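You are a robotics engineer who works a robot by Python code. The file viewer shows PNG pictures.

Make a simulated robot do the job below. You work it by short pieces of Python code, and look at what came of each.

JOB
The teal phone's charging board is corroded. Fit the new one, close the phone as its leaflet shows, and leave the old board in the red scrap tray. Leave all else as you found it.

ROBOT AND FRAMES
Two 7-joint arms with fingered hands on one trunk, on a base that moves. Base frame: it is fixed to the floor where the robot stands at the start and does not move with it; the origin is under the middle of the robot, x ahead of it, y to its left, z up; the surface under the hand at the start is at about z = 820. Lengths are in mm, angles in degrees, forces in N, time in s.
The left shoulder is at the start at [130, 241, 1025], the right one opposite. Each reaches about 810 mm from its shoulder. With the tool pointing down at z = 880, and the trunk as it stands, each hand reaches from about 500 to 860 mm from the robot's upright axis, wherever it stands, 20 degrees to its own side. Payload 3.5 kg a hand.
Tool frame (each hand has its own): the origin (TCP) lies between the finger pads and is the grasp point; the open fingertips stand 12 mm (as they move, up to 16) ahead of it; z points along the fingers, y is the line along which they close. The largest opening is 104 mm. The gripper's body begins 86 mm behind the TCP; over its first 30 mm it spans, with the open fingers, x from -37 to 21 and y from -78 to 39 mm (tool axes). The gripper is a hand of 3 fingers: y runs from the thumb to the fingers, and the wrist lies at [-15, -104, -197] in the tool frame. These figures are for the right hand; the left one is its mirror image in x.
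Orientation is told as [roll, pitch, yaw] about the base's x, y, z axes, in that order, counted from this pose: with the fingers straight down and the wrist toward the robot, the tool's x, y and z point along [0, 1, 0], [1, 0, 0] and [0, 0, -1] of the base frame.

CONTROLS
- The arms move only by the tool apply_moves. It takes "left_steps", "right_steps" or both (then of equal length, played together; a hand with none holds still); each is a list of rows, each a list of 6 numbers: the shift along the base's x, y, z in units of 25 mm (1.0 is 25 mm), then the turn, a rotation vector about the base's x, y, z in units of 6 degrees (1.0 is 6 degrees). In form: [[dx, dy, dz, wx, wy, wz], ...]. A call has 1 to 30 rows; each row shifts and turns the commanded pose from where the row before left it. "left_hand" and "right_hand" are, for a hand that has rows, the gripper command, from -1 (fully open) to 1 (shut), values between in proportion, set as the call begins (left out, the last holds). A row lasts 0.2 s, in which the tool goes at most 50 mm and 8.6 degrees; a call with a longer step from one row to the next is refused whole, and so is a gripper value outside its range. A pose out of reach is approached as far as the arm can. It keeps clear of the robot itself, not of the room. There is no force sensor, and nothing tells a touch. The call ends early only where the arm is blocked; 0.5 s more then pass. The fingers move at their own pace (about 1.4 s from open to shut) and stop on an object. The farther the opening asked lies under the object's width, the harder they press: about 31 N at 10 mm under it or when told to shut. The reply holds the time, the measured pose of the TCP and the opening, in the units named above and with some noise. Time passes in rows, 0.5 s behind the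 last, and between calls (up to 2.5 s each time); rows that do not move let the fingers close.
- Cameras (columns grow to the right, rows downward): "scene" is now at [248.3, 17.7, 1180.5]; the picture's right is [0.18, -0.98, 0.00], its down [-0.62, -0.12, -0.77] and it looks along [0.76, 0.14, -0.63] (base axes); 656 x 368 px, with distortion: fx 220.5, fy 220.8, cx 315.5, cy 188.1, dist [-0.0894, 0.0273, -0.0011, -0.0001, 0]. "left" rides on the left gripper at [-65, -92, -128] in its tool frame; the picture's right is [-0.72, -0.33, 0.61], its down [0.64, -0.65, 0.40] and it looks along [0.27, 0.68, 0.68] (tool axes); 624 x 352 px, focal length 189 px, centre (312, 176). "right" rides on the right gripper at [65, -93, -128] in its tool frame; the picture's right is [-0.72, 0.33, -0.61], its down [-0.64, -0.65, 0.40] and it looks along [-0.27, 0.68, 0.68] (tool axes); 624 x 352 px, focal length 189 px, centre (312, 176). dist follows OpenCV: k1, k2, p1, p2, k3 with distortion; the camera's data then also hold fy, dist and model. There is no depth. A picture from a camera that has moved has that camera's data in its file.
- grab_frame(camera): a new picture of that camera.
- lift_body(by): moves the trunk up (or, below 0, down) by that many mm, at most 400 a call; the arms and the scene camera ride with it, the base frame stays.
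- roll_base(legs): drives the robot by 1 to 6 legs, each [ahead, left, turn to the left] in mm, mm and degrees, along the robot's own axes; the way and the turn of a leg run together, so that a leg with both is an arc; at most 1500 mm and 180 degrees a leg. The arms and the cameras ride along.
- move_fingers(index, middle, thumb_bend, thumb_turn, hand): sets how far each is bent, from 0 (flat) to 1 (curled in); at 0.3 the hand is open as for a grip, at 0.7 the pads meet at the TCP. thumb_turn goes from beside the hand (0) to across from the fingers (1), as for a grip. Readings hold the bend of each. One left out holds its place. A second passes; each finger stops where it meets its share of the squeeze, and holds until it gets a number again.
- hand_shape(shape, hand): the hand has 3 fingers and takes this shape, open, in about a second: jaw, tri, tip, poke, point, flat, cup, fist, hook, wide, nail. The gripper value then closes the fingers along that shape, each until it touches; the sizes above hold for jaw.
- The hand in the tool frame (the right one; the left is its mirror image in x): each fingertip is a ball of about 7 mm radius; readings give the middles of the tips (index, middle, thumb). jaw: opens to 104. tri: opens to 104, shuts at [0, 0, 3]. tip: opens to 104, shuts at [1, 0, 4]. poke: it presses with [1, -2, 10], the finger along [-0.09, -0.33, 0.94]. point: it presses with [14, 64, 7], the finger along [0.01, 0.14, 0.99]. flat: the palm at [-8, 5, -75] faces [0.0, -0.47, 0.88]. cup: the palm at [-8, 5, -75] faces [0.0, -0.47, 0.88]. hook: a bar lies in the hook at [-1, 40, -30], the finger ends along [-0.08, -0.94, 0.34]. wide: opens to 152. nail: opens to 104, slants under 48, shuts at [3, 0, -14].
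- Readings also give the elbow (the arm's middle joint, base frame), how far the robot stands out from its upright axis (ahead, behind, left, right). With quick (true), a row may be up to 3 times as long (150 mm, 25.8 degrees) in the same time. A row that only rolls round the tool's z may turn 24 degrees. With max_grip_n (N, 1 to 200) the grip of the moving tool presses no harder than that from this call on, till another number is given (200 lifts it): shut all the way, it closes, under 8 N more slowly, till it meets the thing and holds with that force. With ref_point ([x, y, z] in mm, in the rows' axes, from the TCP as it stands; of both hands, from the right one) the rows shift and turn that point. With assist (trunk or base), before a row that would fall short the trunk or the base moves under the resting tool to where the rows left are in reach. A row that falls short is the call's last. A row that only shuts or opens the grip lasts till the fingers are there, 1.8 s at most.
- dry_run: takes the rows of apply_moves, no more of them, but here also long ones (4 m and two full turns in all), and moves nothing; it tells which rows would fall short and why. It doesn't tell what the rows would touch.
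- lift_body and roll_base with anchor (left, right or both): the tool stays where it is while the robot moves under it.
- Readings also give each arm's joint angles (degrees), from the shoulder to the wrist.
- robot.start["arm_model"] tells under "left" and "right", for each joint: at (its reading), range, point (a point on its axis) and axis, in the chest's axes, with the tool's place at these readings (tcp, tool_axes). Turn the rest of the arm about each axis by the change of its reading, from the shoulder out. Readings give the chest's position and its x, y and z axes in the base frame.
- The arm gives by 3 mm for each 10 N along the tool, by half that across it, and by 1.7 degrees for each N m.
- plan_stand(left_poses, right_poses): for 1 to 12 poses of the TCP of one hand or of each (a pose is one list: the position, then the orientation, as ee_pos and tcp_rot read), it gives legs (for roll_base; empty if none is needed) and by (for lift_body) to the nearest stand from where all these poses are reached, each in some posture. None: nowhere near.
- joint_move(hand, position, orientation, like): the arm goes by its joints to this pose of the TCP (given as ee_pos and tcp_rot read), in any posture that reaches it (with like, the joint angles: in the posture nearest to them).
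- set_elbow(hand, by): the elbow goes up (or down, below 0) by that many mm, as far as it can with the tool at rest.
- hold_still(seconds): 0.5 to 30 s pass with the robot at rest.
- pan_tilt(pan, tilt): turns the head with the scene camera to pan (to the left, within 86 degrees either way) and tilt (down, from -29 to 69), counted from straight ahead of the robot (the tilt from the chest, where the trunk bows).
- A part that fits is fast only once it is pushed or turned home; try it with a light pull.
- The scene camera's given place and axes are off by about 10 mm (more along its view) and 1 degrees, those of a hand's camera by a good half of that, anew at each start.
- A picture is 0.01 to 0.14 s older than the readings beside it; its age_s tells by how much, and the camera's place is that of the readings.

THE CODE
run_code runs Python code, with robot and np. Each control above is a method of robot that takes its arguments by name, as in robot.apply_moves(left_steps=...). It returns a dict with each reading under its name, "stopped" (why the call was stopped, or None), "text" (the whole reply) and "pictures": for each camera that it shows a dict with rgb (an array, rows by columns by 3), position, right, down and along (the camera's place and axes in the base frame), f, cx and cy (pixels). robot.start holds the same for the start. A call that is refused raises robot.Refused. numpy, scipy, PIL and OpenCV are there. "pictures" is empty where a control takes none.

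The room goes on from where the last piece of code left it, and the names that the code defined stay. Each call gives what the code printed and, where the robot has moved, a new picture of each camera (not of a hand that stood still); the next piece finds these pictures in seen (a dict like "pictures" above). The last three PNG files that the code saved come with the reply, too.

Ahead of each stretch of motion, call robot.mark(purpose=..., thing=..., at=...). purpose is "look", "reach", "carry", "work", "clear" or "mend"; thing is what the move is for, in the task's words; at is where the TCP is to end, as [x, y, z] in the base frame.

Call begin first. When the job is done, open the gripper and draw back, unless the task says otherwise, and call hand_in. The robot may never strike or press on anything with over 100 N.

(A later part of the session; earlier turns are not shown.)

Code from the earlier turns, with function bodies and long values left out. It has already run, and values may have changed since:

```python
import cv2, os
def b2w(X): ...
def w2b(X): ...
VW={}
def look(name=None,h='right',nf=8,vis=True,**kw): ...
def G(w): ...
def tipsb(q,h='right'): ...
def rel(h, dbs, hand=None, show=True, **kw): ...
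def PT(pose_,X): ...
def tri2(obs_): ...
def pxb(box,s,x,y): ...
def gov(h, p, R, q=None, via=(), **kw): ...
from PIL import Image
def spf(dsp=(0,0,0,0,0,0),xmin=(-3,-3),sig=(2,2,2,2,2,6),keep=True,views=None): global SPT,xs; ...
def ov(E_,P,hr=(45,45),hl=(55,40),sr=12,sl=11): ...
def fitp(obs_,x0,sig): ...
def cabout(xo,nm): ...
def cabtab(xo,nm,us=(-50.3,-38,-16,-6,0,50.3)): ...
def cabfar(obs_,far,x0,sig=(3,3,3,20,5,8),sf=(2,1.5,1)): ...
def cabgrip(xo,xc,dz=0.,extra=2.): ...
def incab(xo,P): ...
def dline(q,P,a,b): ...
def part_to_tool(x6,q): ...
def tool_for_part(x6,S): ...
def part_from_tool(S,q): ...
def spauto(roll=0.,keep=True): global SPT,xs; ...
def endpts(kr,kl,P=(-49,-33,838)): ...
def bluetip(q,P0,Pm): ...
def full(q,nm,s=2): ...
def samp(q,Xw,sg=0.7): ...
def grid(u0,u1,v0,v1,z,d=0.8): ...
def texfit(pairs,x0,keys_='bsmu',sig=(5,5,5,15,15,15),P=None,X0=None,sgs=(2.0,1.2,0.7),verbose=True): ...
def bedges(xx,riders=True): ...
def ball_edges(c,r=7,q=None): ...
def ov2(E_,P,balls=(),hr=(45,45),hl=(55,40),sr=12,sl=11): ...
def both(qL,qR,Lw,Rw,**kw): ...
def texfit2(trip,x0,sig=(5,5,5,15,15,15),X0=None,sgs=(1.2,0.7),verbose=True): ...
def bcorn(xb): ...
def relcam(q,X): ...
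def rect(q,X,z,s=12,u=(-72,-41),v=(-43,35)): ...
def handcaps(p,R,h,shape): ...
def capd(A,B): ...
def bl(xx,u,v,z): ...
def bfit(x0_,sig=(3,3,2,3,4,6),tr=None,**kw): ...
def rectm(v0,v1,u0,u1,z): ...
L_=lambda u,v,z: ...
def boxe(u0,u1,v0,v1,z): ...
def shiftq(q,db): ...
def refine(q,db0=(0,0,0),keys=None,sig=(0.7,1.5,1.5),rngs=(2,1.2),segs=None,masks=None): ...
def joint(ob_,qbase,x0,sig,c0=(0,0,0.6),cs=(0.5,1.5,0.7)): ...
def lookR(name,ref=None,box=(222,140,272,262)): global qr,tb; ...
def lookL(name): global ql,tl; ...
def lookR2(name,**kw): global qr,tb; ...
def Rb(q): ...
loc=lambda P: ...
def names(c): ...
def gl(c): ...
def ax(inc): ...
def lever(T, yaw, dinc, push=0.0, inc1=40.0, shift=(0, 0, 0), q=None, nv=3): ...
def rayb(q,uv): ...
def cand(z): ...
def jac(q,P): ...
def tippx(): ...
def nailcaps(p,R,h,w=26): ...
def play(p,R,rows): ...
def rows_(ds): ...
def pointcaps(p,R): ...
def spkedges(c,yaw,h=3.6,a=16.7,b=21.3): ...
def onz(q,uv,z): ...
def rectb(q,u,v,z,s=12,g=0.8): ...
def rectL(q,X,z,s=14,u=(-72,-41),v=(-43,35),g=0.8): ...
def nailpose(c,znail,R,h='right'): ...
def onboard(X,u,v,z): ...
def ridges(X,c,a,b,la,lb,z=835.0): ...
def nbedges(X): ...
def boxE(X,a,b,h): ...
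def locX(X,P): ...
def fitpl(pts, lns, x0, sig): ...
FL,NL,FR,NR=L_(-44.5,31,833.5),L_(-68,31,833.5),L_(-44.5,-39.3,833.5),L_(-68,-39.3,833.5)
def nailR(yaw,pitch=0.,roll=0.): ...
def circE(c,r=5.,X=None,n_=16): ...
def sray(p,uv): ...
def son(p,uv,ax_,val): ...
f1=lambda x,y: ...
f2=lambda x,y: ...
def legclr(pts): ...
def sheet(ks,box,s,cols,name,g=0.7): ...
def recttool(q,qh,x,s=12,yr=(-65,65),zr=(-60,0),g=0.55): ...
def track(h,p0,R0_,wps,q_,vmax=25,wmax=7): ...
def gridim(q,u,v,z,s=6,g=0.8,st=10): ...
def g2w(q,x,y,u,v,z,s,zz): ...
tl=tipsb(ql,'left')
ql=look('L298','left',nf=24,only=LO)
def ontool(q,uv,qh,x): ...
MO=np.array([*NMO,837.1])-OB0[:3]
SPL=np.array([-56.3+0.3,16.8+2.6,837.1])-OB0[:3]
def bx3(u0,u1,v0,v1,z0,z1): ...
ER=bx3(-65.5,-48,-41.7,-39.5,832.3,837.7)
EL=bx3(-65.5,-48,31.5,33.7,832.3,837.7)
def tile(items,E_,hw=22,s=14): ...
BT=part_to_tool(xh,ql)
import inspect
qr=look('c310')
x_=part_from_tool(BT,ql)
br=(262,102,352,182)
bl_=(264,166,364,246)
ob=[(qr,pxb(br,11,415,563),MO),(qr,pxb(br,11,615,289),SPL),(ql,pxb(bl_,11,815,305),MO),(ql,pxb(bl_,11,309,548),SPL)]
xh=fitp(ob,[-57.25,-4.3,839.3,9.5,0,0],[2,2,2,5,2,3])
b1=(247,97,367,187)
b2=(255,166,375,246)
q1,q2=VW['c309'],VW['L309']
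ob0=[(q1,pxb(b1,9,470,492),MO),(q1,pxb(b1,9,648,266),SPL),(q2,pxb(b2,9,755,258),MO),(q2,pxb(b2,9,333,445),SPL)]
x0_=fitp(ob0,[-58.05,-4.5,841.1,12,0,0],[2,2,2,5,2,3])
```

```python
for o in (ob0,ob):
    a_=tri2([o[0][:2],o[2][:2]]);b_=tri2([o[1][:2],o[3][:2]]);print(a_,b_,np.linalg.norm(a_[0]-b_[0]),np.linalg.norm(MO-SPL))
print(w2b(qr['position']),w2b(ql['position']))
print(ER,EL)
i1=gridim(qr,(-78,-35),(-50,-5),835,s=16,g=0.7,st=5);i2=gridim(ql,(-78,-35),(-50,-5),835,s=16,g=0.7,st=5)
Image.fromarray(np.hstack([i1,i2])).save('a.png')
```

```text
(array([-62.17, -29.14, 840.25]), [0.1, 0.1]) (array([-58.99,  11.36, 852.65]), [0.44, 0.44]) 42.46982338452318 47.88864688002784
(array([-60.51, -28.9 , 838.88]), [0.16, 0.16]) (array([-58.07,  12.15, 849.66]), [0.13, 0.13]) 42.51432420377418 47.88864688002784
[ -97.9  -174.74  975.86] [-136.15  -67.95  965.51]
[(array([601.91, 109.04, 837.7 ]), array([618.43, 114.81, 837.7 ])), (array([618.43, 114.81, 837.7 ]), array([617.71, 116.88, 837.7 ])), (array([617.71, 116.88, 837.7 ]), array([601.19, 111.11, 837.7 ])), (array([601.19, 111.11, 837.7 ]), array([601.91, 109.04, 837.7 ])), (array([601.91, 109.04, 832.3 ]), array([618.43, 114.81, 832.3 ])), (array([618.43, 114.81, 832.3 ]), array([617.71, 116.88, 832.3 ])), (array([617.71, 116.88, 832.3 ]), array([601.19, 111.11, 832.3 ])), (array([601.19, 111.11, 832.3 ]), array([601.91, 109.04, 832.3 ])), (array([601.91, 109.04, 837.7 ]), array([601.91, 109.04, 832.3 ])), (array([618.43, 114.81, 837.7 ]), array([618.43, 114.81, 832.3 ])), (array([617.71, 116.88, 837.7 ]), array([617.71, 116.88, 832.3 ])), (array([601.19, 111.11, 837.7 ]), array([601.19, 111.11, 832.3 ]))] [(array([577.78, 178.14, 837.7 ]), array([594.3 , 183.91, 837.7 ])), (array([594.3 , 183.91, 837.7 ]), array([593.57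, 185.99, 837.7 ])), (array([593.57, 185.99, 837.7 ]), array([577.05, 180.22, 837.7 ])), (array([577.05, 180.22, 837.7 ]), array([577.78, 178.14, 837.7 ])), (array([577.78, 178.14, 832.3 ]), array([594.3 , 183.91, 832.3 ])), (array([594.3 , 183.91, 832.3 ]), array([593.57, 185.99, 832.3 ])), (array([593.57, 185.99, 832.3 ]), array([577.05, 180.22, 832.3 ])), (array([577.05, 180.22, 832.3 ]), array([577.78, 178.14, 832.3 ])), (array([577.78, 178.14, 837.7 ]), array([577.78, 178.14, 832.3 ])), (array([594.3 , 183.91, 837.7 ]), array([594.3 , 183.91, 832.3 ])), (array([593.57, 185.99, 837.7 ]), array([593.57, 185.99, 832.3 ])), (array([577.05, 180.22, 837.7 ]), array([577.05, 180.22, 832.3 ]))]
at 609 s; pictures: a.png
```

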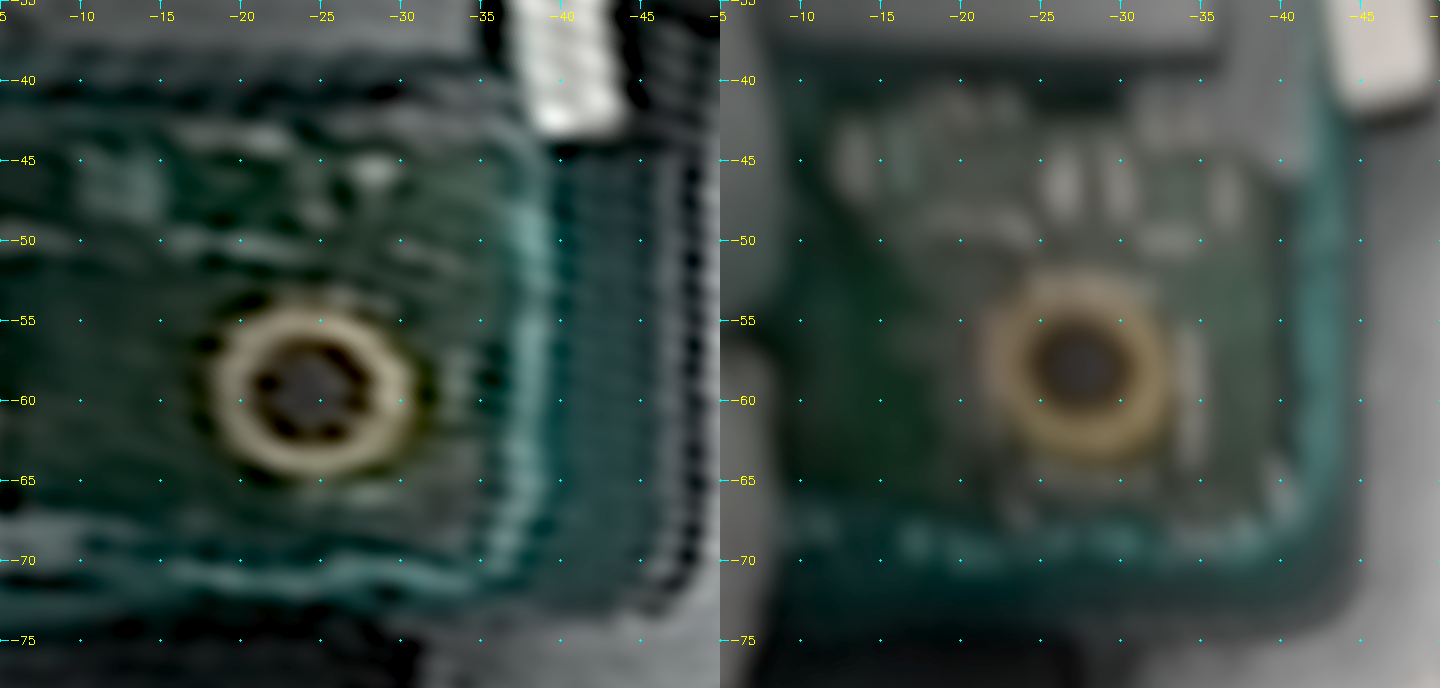

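```python
xh=fitp(ob[:3],[-57.25,-4.3,839.3,9.5,0,0],[2,2,2,5,2,3])
print(w2b(PT(xh,np.array([FL,NL,FR,NR]))).round(1))
ov2(nbedges(xh),np.array([-57,-5,838.]),hr=(45,40),hl=(50,40),sr=11,sl=11)
```

```text
fit [-57.06  -4.49 838.77   8.06  -0.08   1.64] res [ 0.2 -0.   0.   0.   0.1  0.1]
[[-45.5  30.7 843.7]
 [-69.   30.  843.7]
 [-43.5 -38.9 833.9]
 [-67.  -39.6 833.8]]
r.png (262, 102, 352, 182) 11
l.png (264, 166, 364, 246) 11
at 609 s; pictures: r.png, l.png
```

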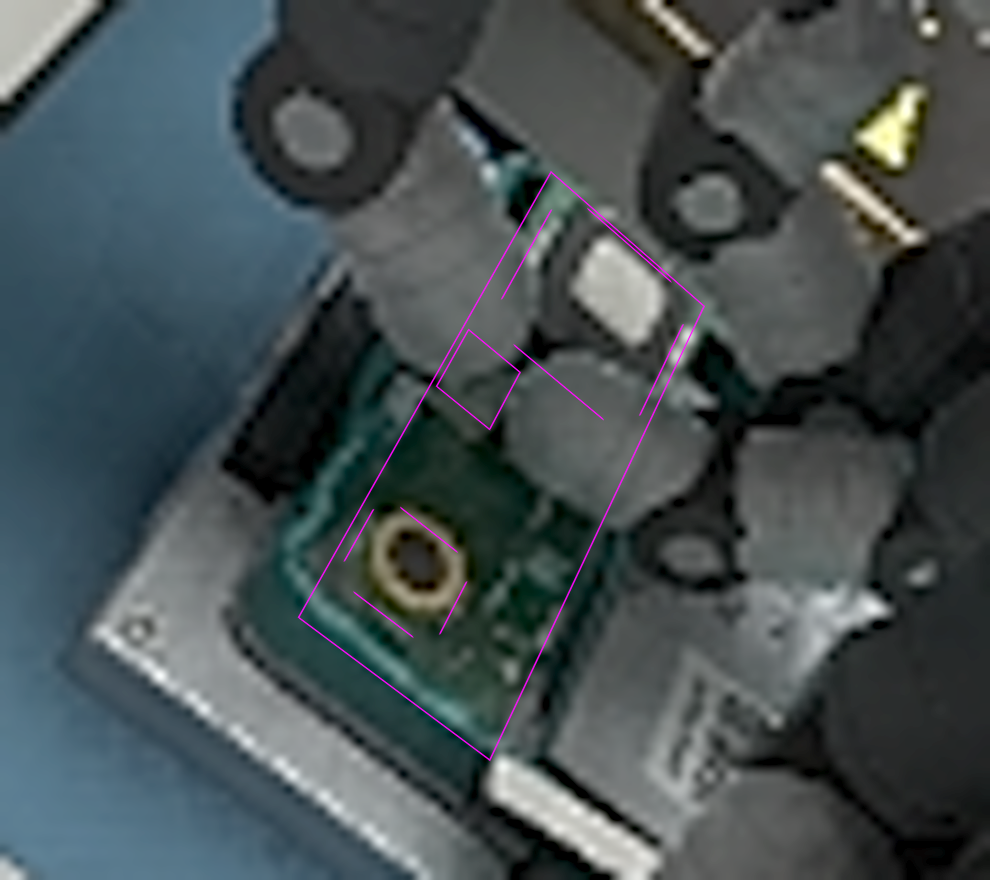

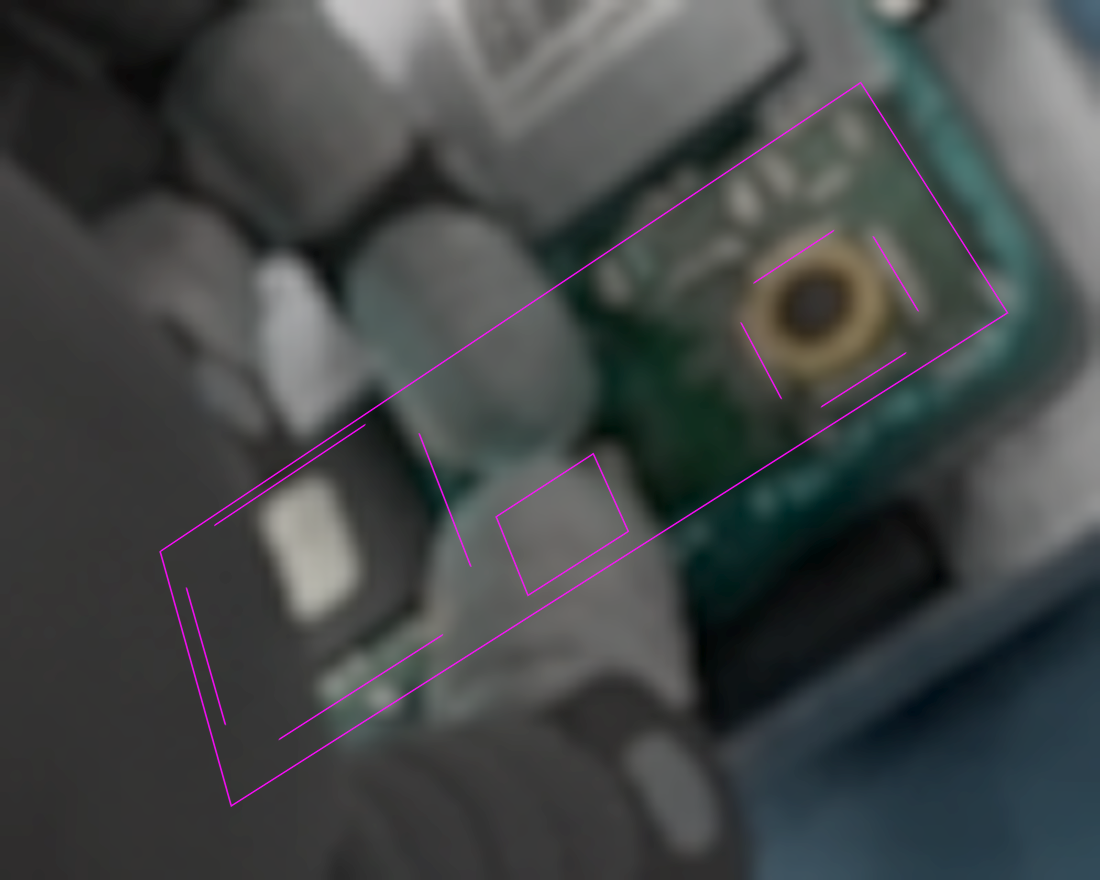

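```python
robot.mark(purpose='clear',thing='new charging board',at=[float(x) for x in b2w(np.array([-60.8,-2.4,839.]))])
rel('left',[(0,0,0),(0,0,0),(0,0,0),(0,0,2),(0,0,3)],hand=G(11))
qr=look('c311');tb=tipsb(qr);lookL('L311');print(tl)
x_=np.array([-56.85,-3.95,833.5,0,0,0])
ov2([],np.array([-57,-5,838.]),hr=(45,40),hl=(50,40),sr=11,sl=11)
```

```text
t 610.6 stop None [-60.36  -3.28 837.3 ] [-0.1, 4.2, 23.0] w 11.7 [[-3.0, 13.5, -13.8], [7.4, -3.6, -47.5], [-2.7, -12.9, -14.5]]
   lines 171 patches ['lab2', 'scrNL', 'scrNR', 'tph_nr'] ph [0.05 0.35 0.  ] sd [0.14 0.14 0.21]
look c311 tcp(b) [ -33.82 -100.66  848.44] rpy [ 0.37  1.   85.65] | cam [ -33.64 -101.56  848.69] | read [ -32.16 -101.79  847.9 ] d [-0.54  0.84 -0.24  0.01  0.05 -0.11]
   lines 124 patches ['scrNR'] ph [0.05 0.35 0.  ] sd [0.14 0.17 0.2 ]
look L311 tcp(b) [-60.95  -3.72 838.96] rpy [-0.15  4.39  3.7 ] | cam [-61.39  -3.71 838.42] | read [-60.36  -3.28 837.3 ] d [ 0.46  0.08  0.52 -0.   -0.03  0.08]
[[-46.27  -5.74 851.69]
 [-61.39   3.79 886.58]
 [-72.5   -7.13 854.41]]
r.png (262, 102, 352, 182) 11
l.png (266, 168, 366, 248) 11
at 611 s; pictures: scene, left, r.png, l.png
```

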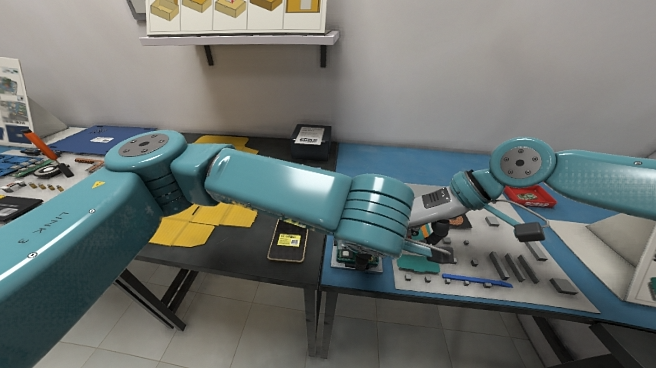

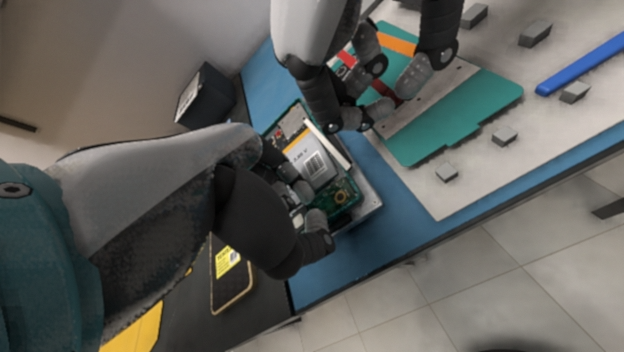

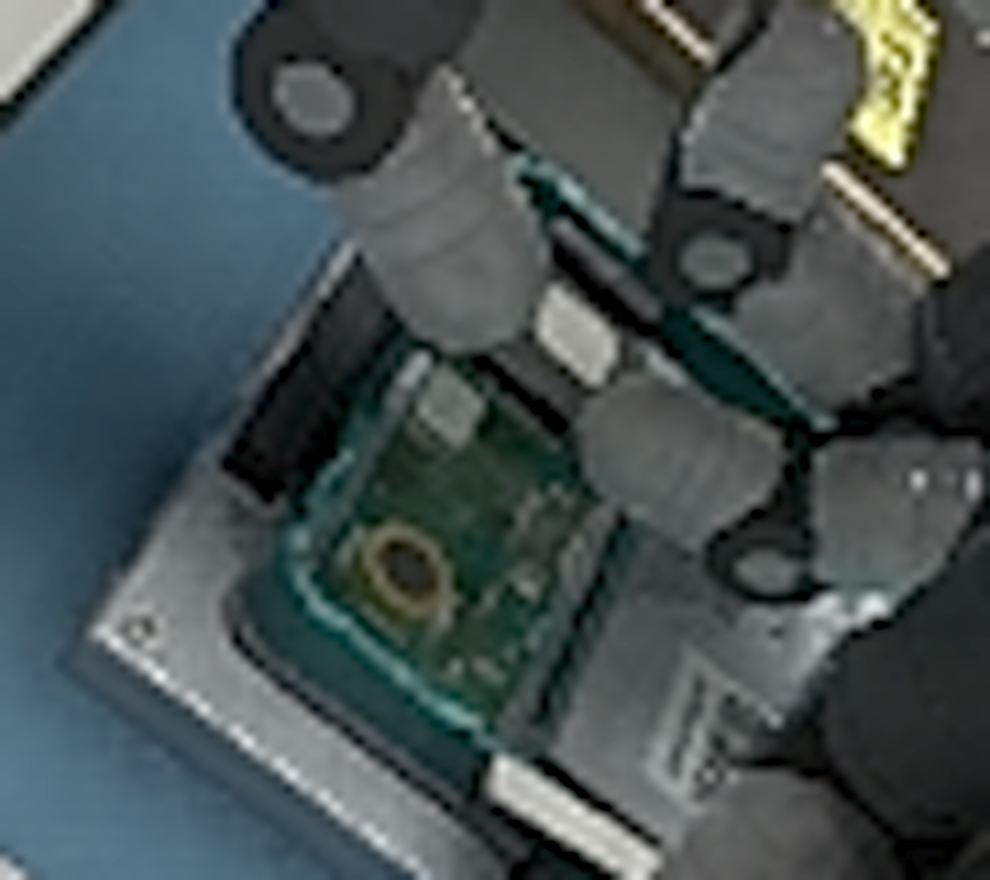

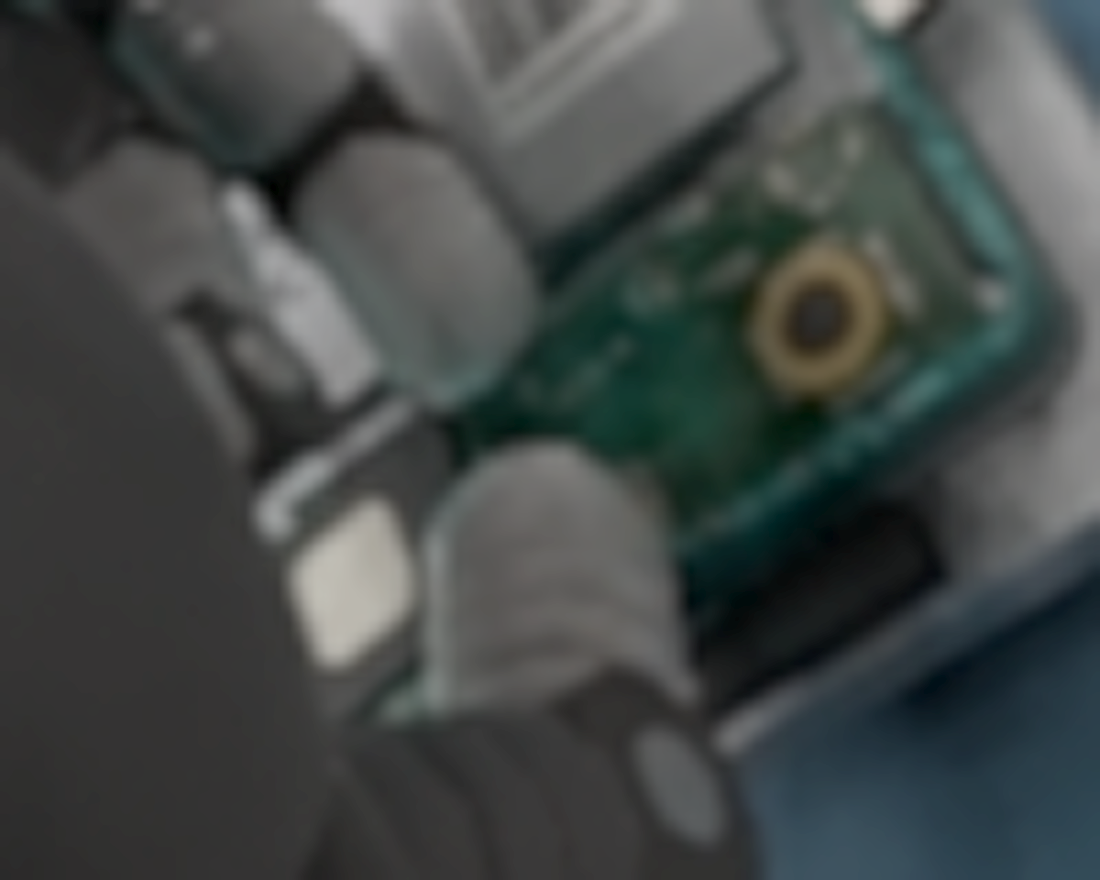

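```python
br=(262,102,352,182);bl_=(266,168,366,248)
ob=[(qr,pxb(br,11,405,570),MO),(qr,pxb(br,11,575,333),SPL),(ql,pxb(bl_,11,818,317),MO),(ql,pxb(bl_,11,352,583),SPL)]
print(tri2([ob[0][:2],ob[2][:2]]),tri2([ob[1][:2],ob[3][:2]]))
print('seat',np.array([-57.1,-4.15,833.5])+MO+[0.05,0.35,0],np.array([-57.1,-4.15,833.5])+SPL+[0.05,0.35,0])
xh=fitp(ob,[-57,-4.,833.5,0,0,0],[2,2,2,3,2,3])
print(w2b(PT(xh,np.array([FL,NL,FR,NR]))).round(1))
x_=np.array([-57.05,-3.8,833.5,0,0,0])
ov2(nbedges(x_),np.array([-57,-5,838.]),hr=(45,40),hl=(50,40),sr=11,sl=11)
```

```text
(array([-60.48, -28.71, 837.18]), [0.19, 0.19]) (array([-56.25,  17.02, 838.74]), [0.09, 0.09])
seat [-61.2  -27.85 837.1 ] [-55.95  19.75 837.1 ]
fit [-56.54  -5.08 833.88  -0.53   0.07  -0.02] res [ 0.2 -0.1  0.2  0.4  0.4 -0.1 -0.3  0.4]
[[-43.9  30.1 833.5]
 [-67.4  30.1 833.6]
 [-44.  -40.2 834.2]
 [-67.5 -40.2 834.2]]
r.png (262, 102, 352, 182) 11
l.png (266, 168, 366, 248) 11
at 611 s; pictures: r.png, l.png
```

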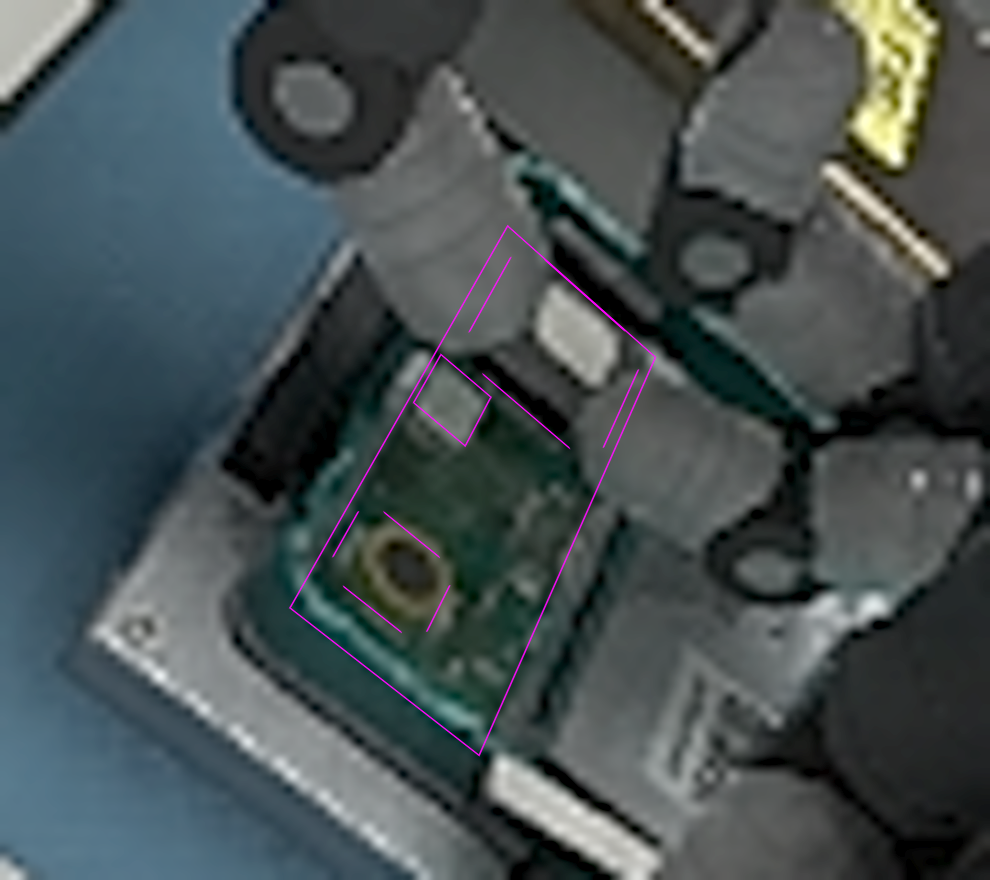

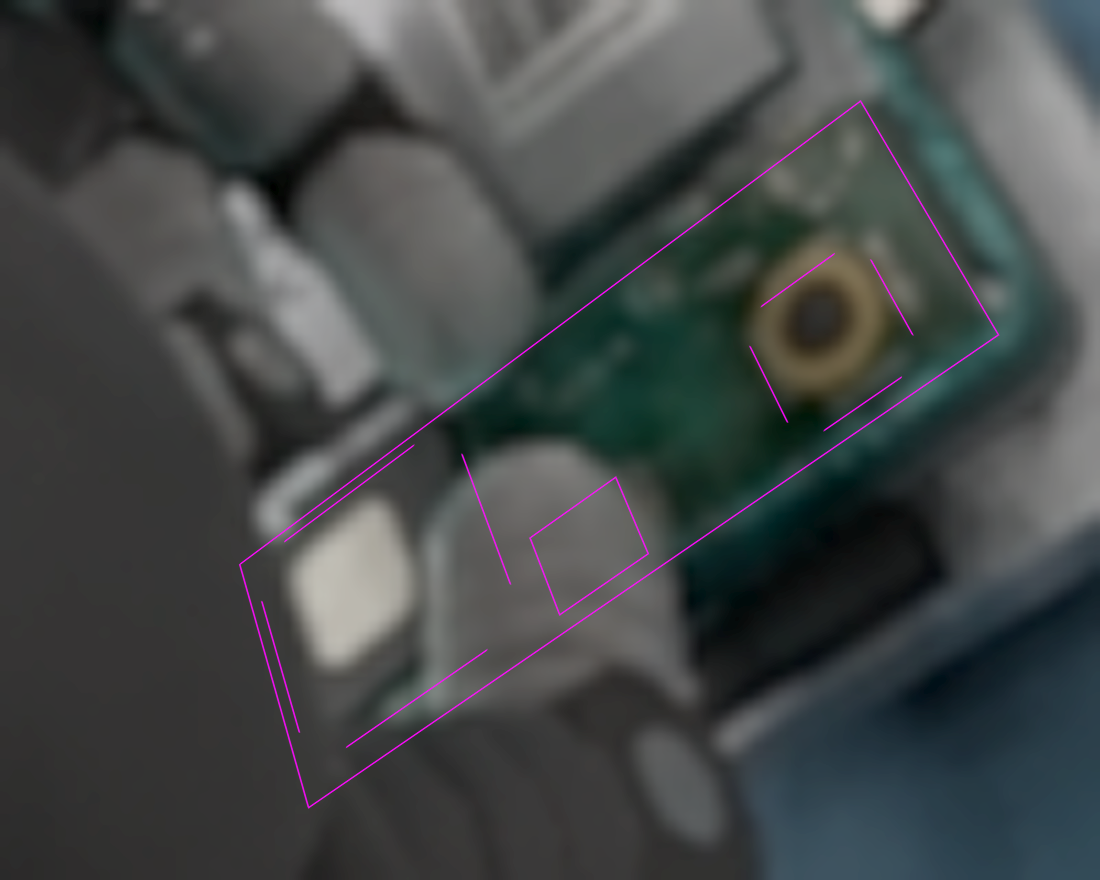

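```python
ks=list(VW.keys());print(len(ks),ks[::12])
ims=[];nms=[]
for k in ks[60::5]:
    q=VW[k]
    try:
        im=np.ascontiguousarray(rectb(q,(-78,-30),(-48,40),837,2,0.7))
    except Exception as e: continue
    cv2.putText(im,k,(2,12),0,0.45,(255,255,0),1);ims.append(im)
while len(ims)%8: ims.append(np.zeros_like(ims[0]))
Image.fromarray(np.vstack([np.hstack(ims[i:i+8]) for i in range(0,len(ims),8)])).save('a.png')
```

```text
541 ['R6b', 'c9', 'c17', 'c24', 'c35', 'c44', 'L50', 'L56', 'L62', 'L68', 'L75', 'L81', 'L88', 'L95', 'L101', 'c108', 'c114', 'L120', 'L126', 'L132', 'L138', 'c145', 'c151', 'c157', 'c163', 'L169', 'L175', 'L181', 'L187', 'L193', 'L199', 'L205', 'L211', 'L217', 'L223', 'c229', 'c238', 'c249', 'L256', 'c264', 'c270', 'c279', 'L289', 'c299', 'L305', 'L311']
at 611 s; pictures: a.png
```

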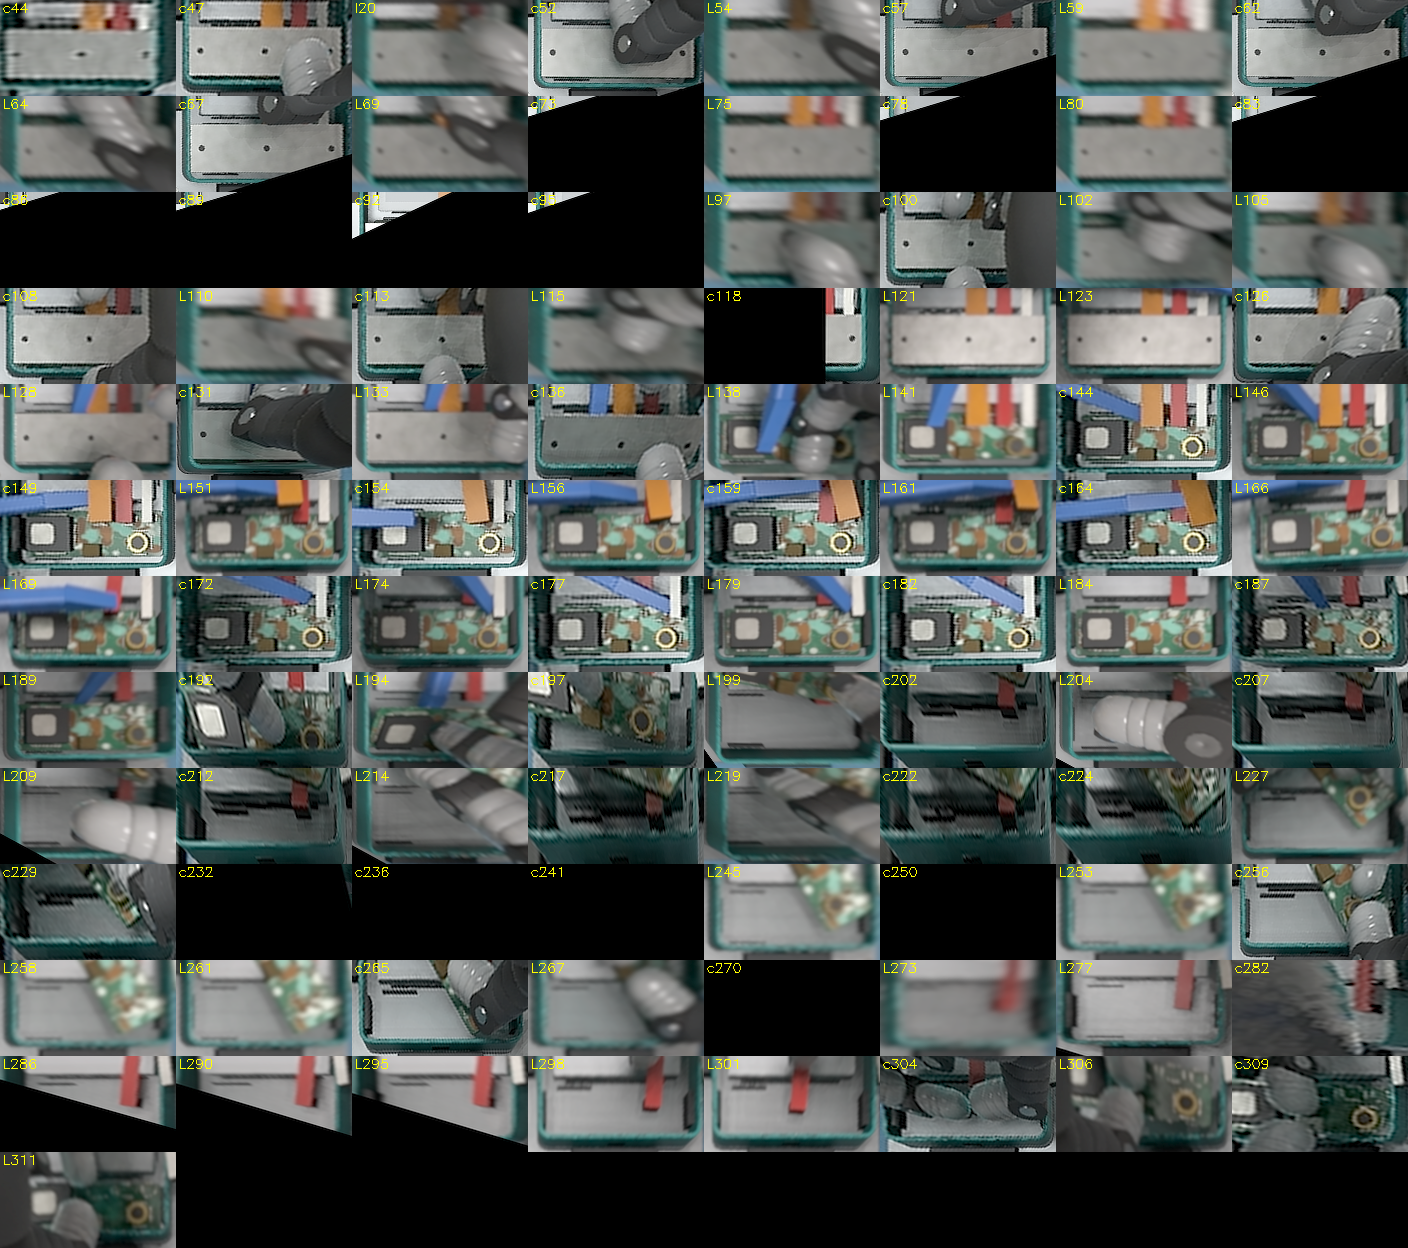

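```python
ims=[]
for k in ['c182','L182','c144','L141','c311','L311']:
    im=gridim(VW[k],(-76,-36),(-46,38),837.1,s=8,g=0.7,st=10);cv2.putText(im,k,(30,45),0,0.7,(255,255,0),2);ims.append(im);print(k,w2b(VW[k]['position']))
Image.fromarray(np.vstack([np.hstack(ims[i:i+2]) for i in range(0,6,2)])).save('a.png')
```

```text
c182 [ -54.45 -131.62  976.37]
L182 [-107.24   41.49  963.21]
c144 [ -56.29 -107.86  974.48]
L141 [-29.38 109.   991.79]
c311 [ -97.84 -174.82  975.91]
L311 [-136.28  -69.32  970.26]
at 611 s; pictures: a.png
```

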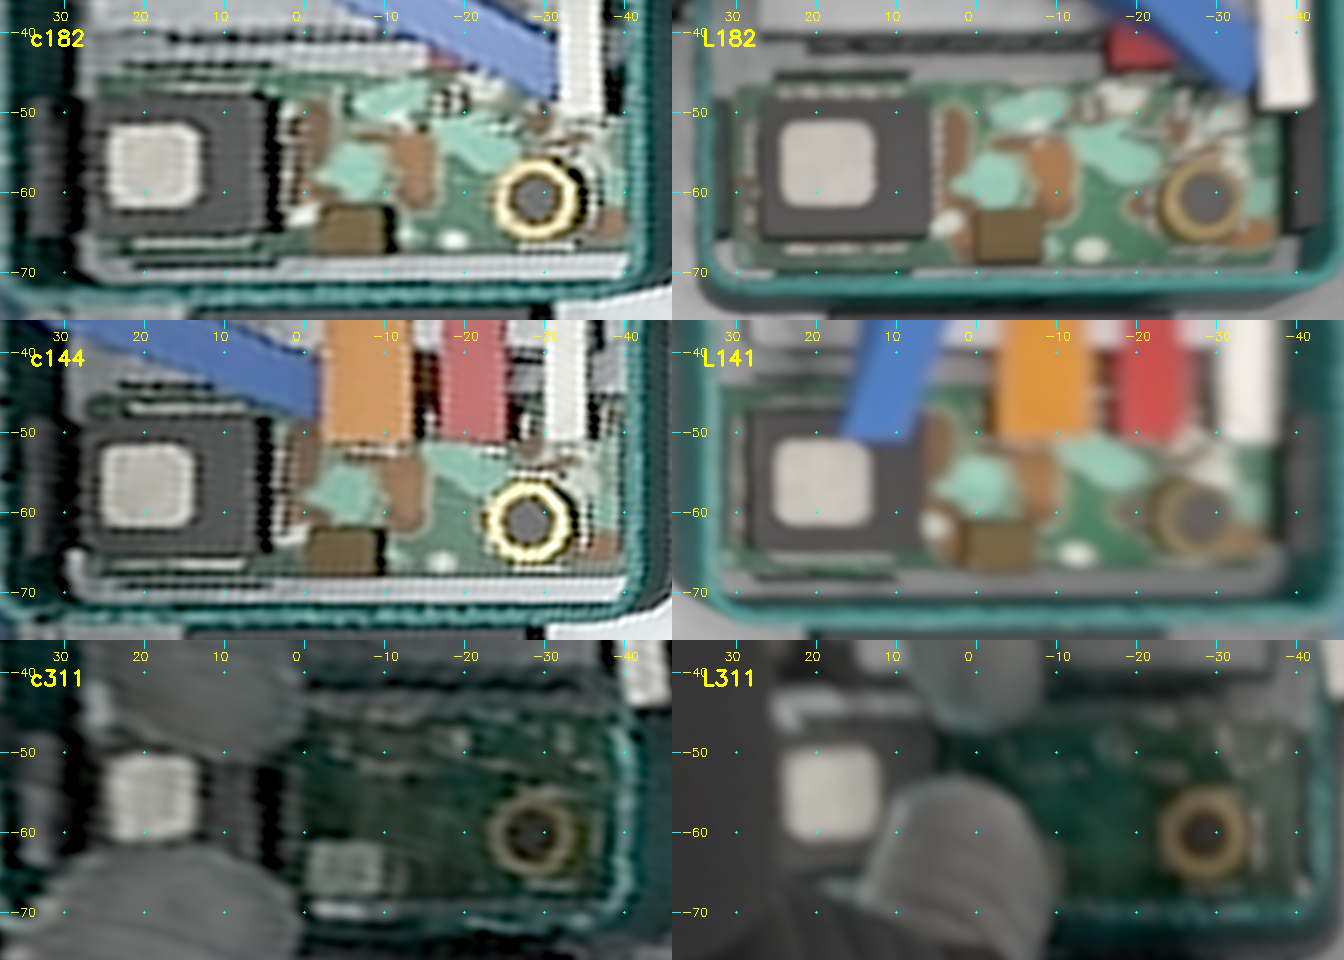

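```python
def ballpose(c,R,h='left',f='index',w=76):
    sx=1 if h=='right' else -1
    off={('index',76):(-0.3,44,4),('thumb',76):(0.2,-46,3.3),('index',96):(0.2,53,4.8),('thumb',96):(0.7,-55.6,2.8)}[(f,w)]
    return b2w(np.array(c,float))-R@(np.array(off)*[sx,1,1])
Rl=nailR(0,5);pl_=ballpose((-56.3,16.8,866),Rl)
print(w2b(pl_))
via=[(ql['tcp']+[0,0,16],ql['Rt'])]
gov('left',pl_,Rl,ql,via=via,vmax=14,hand=G(76),mark=('reach','speaker on the new board'))
qr=look('c312');tb=tipsb(qr);lookL('L312');print(tl)
ims=[]
for k in ['c144','L141','c312','L312']:
    im=gridim(VW[k],(-76,-36),(-46,38),837.1,s=8,g=0.7,st=10);cv2.putText(im,k,(30,45),0,0.7,(255,255,0),2);ims.append(im);print(k,w2b(VW[k]['position']))
Image.fromarray(np.vstack([np.hstack(ims[i:i+2]) for i in range(0,4,2)])).save('a.png')
ov2([],np.array([-57,-5,838.]),hr=(45,40),hl=(45,40),sr=11,sl=11)
```

```text
[-99.78  16.5  873.82]
t 612.3 [-98.09  16.67 872.3 ] [0.0, 5.0, 19.3] w 76.7 [[0.3, 45.4, 4.1], [9.0, -4.0, -47.4], [0.2, -45.9, 3.0]] [0.4, 0.93, 0.4, 0.99]
   lines 177 patches ['scrNR', 'tph_nr'] ph [0.05 0.35 0.  ] sd [0.14 0.14 0.21]
look c312 tcp(b) [ -33.78 -100.82  848.54] rpy [ 0.38  0.98 85.65] | cam [ -33.64 -101.64  848.82] | read [ -32.1  -101.92  848.  ] d [-0.41  0.76 -0.26  0.01  0.06 -0.1 ]
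   lines 142 patches ['scrNL', 'scrNR', 'blue'] ph [ 0.15  0.09 -0.01] sd [0.2  0.24 0.29]
look L312 tcp(b) [-98.33  17.09 873.73] rpy [-0.08  5.09  0.03] | cam [-98.7   16.82 872.81] | read [-98.09  16.67 872.3 ] d [ 0.16  0.41  0.9   0.01 -0.01 -0.05]
[[ -53.47   17.41  865.62]
 [ -98.11   26.15  921.29]
 [-144.31   17.26  874.81]]
c144 [ -56.29 -107.86  974.48]
L141 [-29.38 109.   991.79]
c312 [ -97.79 -175.03  975.99]
L312 [-176.12  -43.71 1005.91]
r.png (262, 102, 352, 182) 11
l.png (289, 137, 379, 217) 11
at 612 s; pictures: scene, left, a.png, r.png, l.png
```

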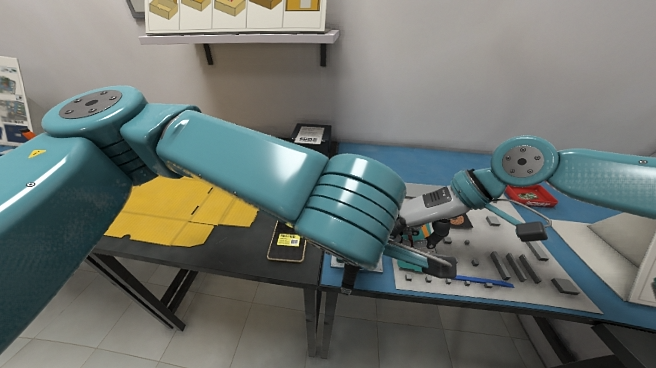

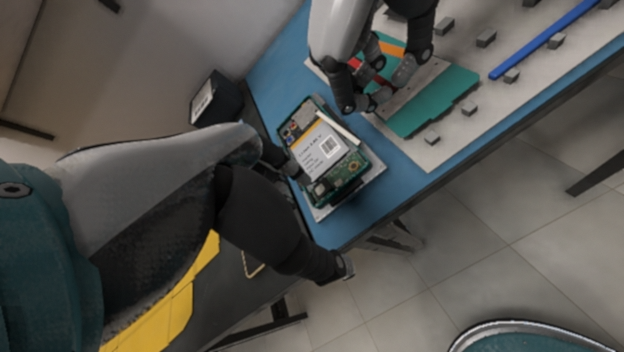

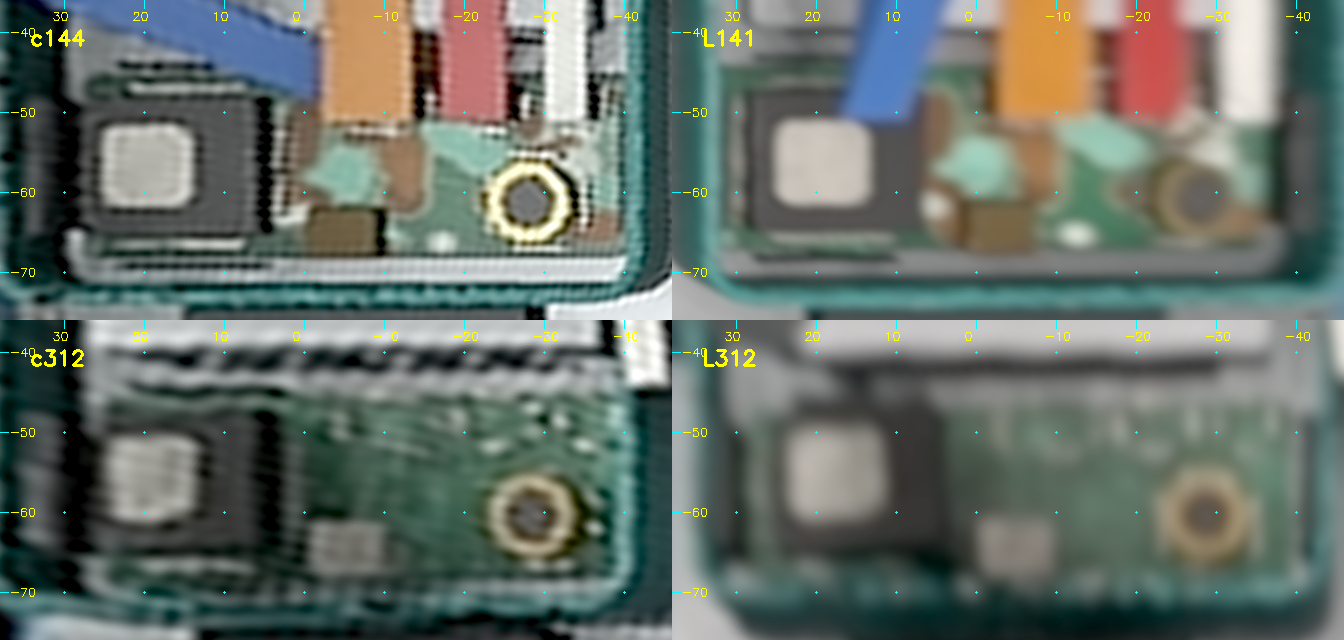

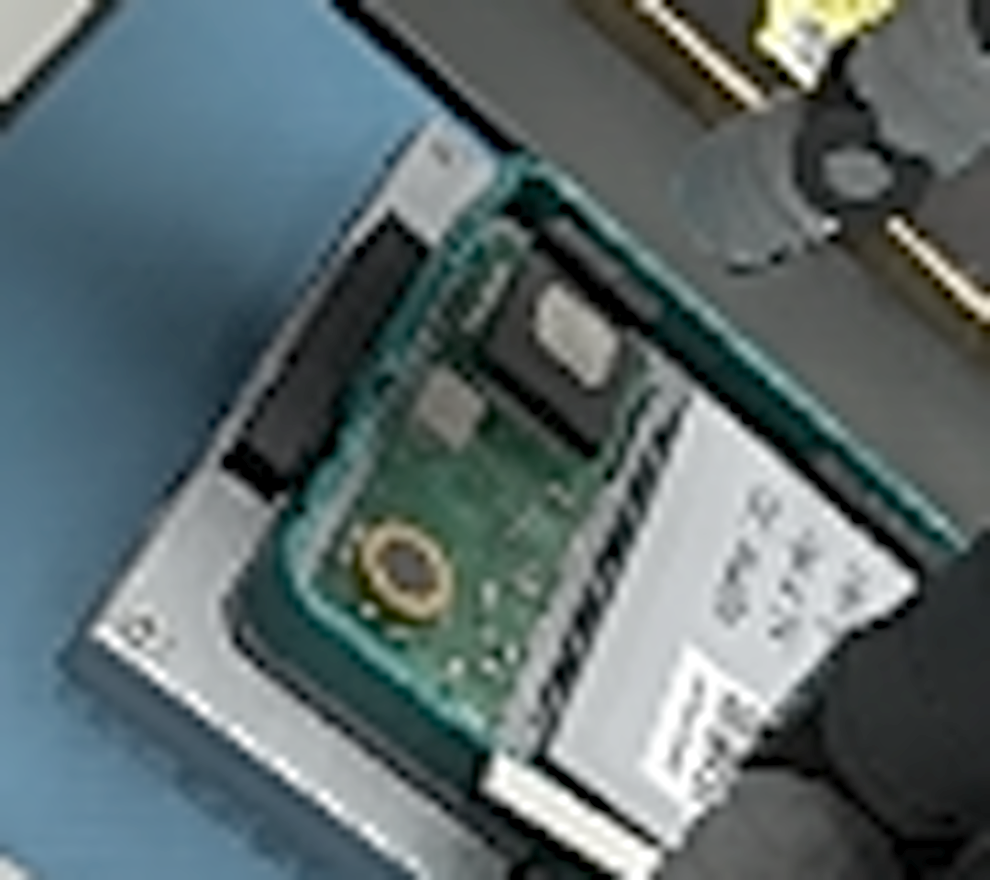

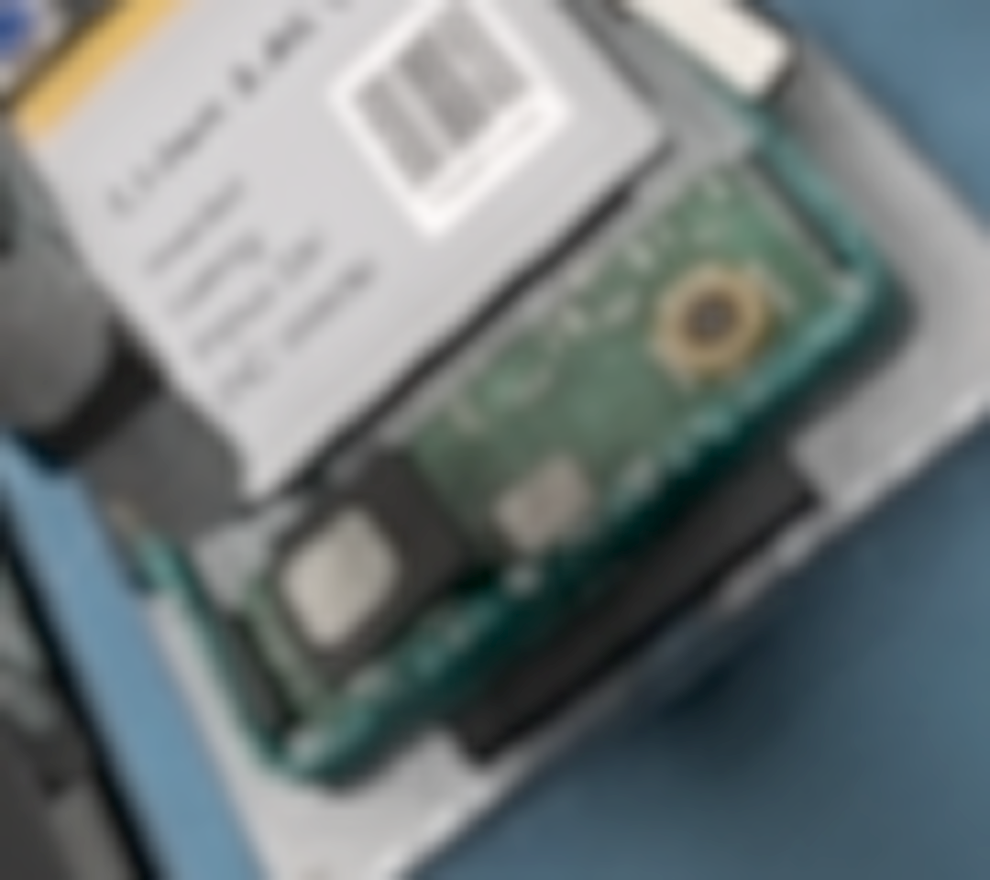

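```python
qr=look('c313',nf=16);tb=tipsb(qr);lookL('L313')
ims=[]
for k,z in [('c313',838.6),('L313',838.6),('c144',837.1),('L182',837.1)]:
    im=gridim(VW[k],(-73,-39),(-4,36),z,s=16,g=0.55,st=5);cv2.putText(im,k,(30,45),0,0.7,(255,255,0),2);ims.append(im)
Image.fromarray(np.vstack([np.hstack(ims[i:i+2]) for i in range(0,4,2)])).save('a.png')
```

```text
lines 177 patches ['scrNR', 'tph_nr'] ph [0.05 0.35 0.  ] sd [0.14 0.14 0.21]
look c313 tcp(b) [ -33.78 -100.82  848.54] rpy [ 0.38  0.98 85.65] | cam [ -33.64 -101.64  848.82] | read [ -32.1  -101.92  848.  ] d [-0.41  0.76 -0.26  0.01  0.07 -0.1 ]
   lines 142 patches ['scrNL', 'scrNR', 'blue'] ph [ 0.15  0.09 -0.01] sd [0.2  0.24 0.28]
look L313 tcp(b) [-98.33  17.09 873.73] rpy [-0.08  5.09  0.03] | cam [-98.7   16.82 872.81] | read [-98.09  16.67 872.3 ] d [ 0.16  0.41  0.9   0.01 -0.01 -0.05]
at 612 s; pictures: a.png
```

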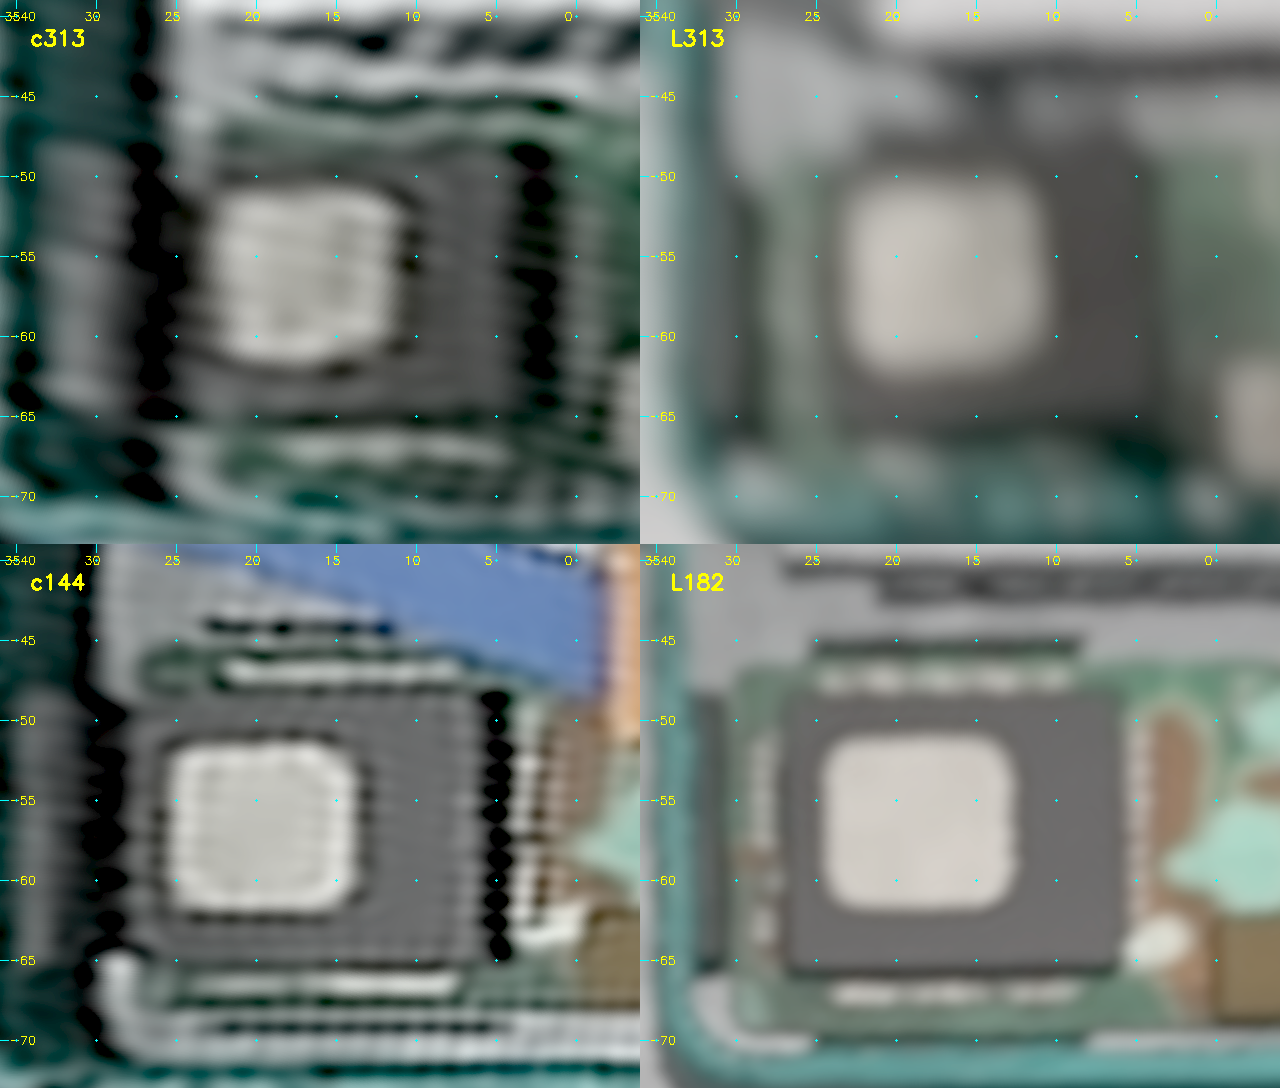

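```python
d=np.array([-57,19.5,848.0])-tl[0];print(d)
robot.mark(purpose='reach',thing='speaker on the new board',at=[float(x) for x in b2w(w2b(ql['tcp'])+d)])
rel('left',[d*0.35,d*0.45,d*0.2])
qr=look('c314');tb=tipsb(qr);lookL('L314');print(tl)
ov2([],np.array([-57,10,841.]),balls=[tl[0]],hr=(35,35),hl=(35,35),sr=13,sl=13)
```

```text
[ -3.53   2.09 -17.62]
t 613.3 stop None [-102.04   18.69  853.3 ] [0.1, 5.0, 19.3] w 76.9 [[0.3, 45.4, 4.1], [9.0, -4.0, -47.4], [0.2, -45.9, 3.0]]
   lines 172 patches ['scrNR', 'tph_nr'] ph [0.05 0.35 0.  ] sd [0.14 0.13 0.2 ]
look c314 tcp(b) [ -33.86 -100.62  848.44] rpy [ 0.37  1.   85.67] | cam [ -33.64 -101.56  848.69] | read [ -32.16 -101.79  847.9 ] d [-0.56  0.84 -0.24  0.01  0.05 -0.09]
   lines 140 patches ['scrNL', 'scrNR', 'blue', 'bLi'] ph [ 0.29 -0.08 -0.02] sd [0.19 0.23 0.34]
look L314 tcp(b) [-103.03   18.55  855.78] rpy [-0.02  5.21  0.02] | cam [-103.03   18.01  854.43] | read [-102.04   18.69  853.3 ] d [-0.18  0.53  1.36 -0.02 -0.01  0.02]
[[ -58.19   18.86  847.57]
 [-102.71   27.57  903.34]
 [-149.01   18.73  856.96]]
r.png (278, 98, 348, 168) 13
l.png (277, 140, 347, 210) 13
at 613 s; pictures: scene, left, r.png, l.png
```

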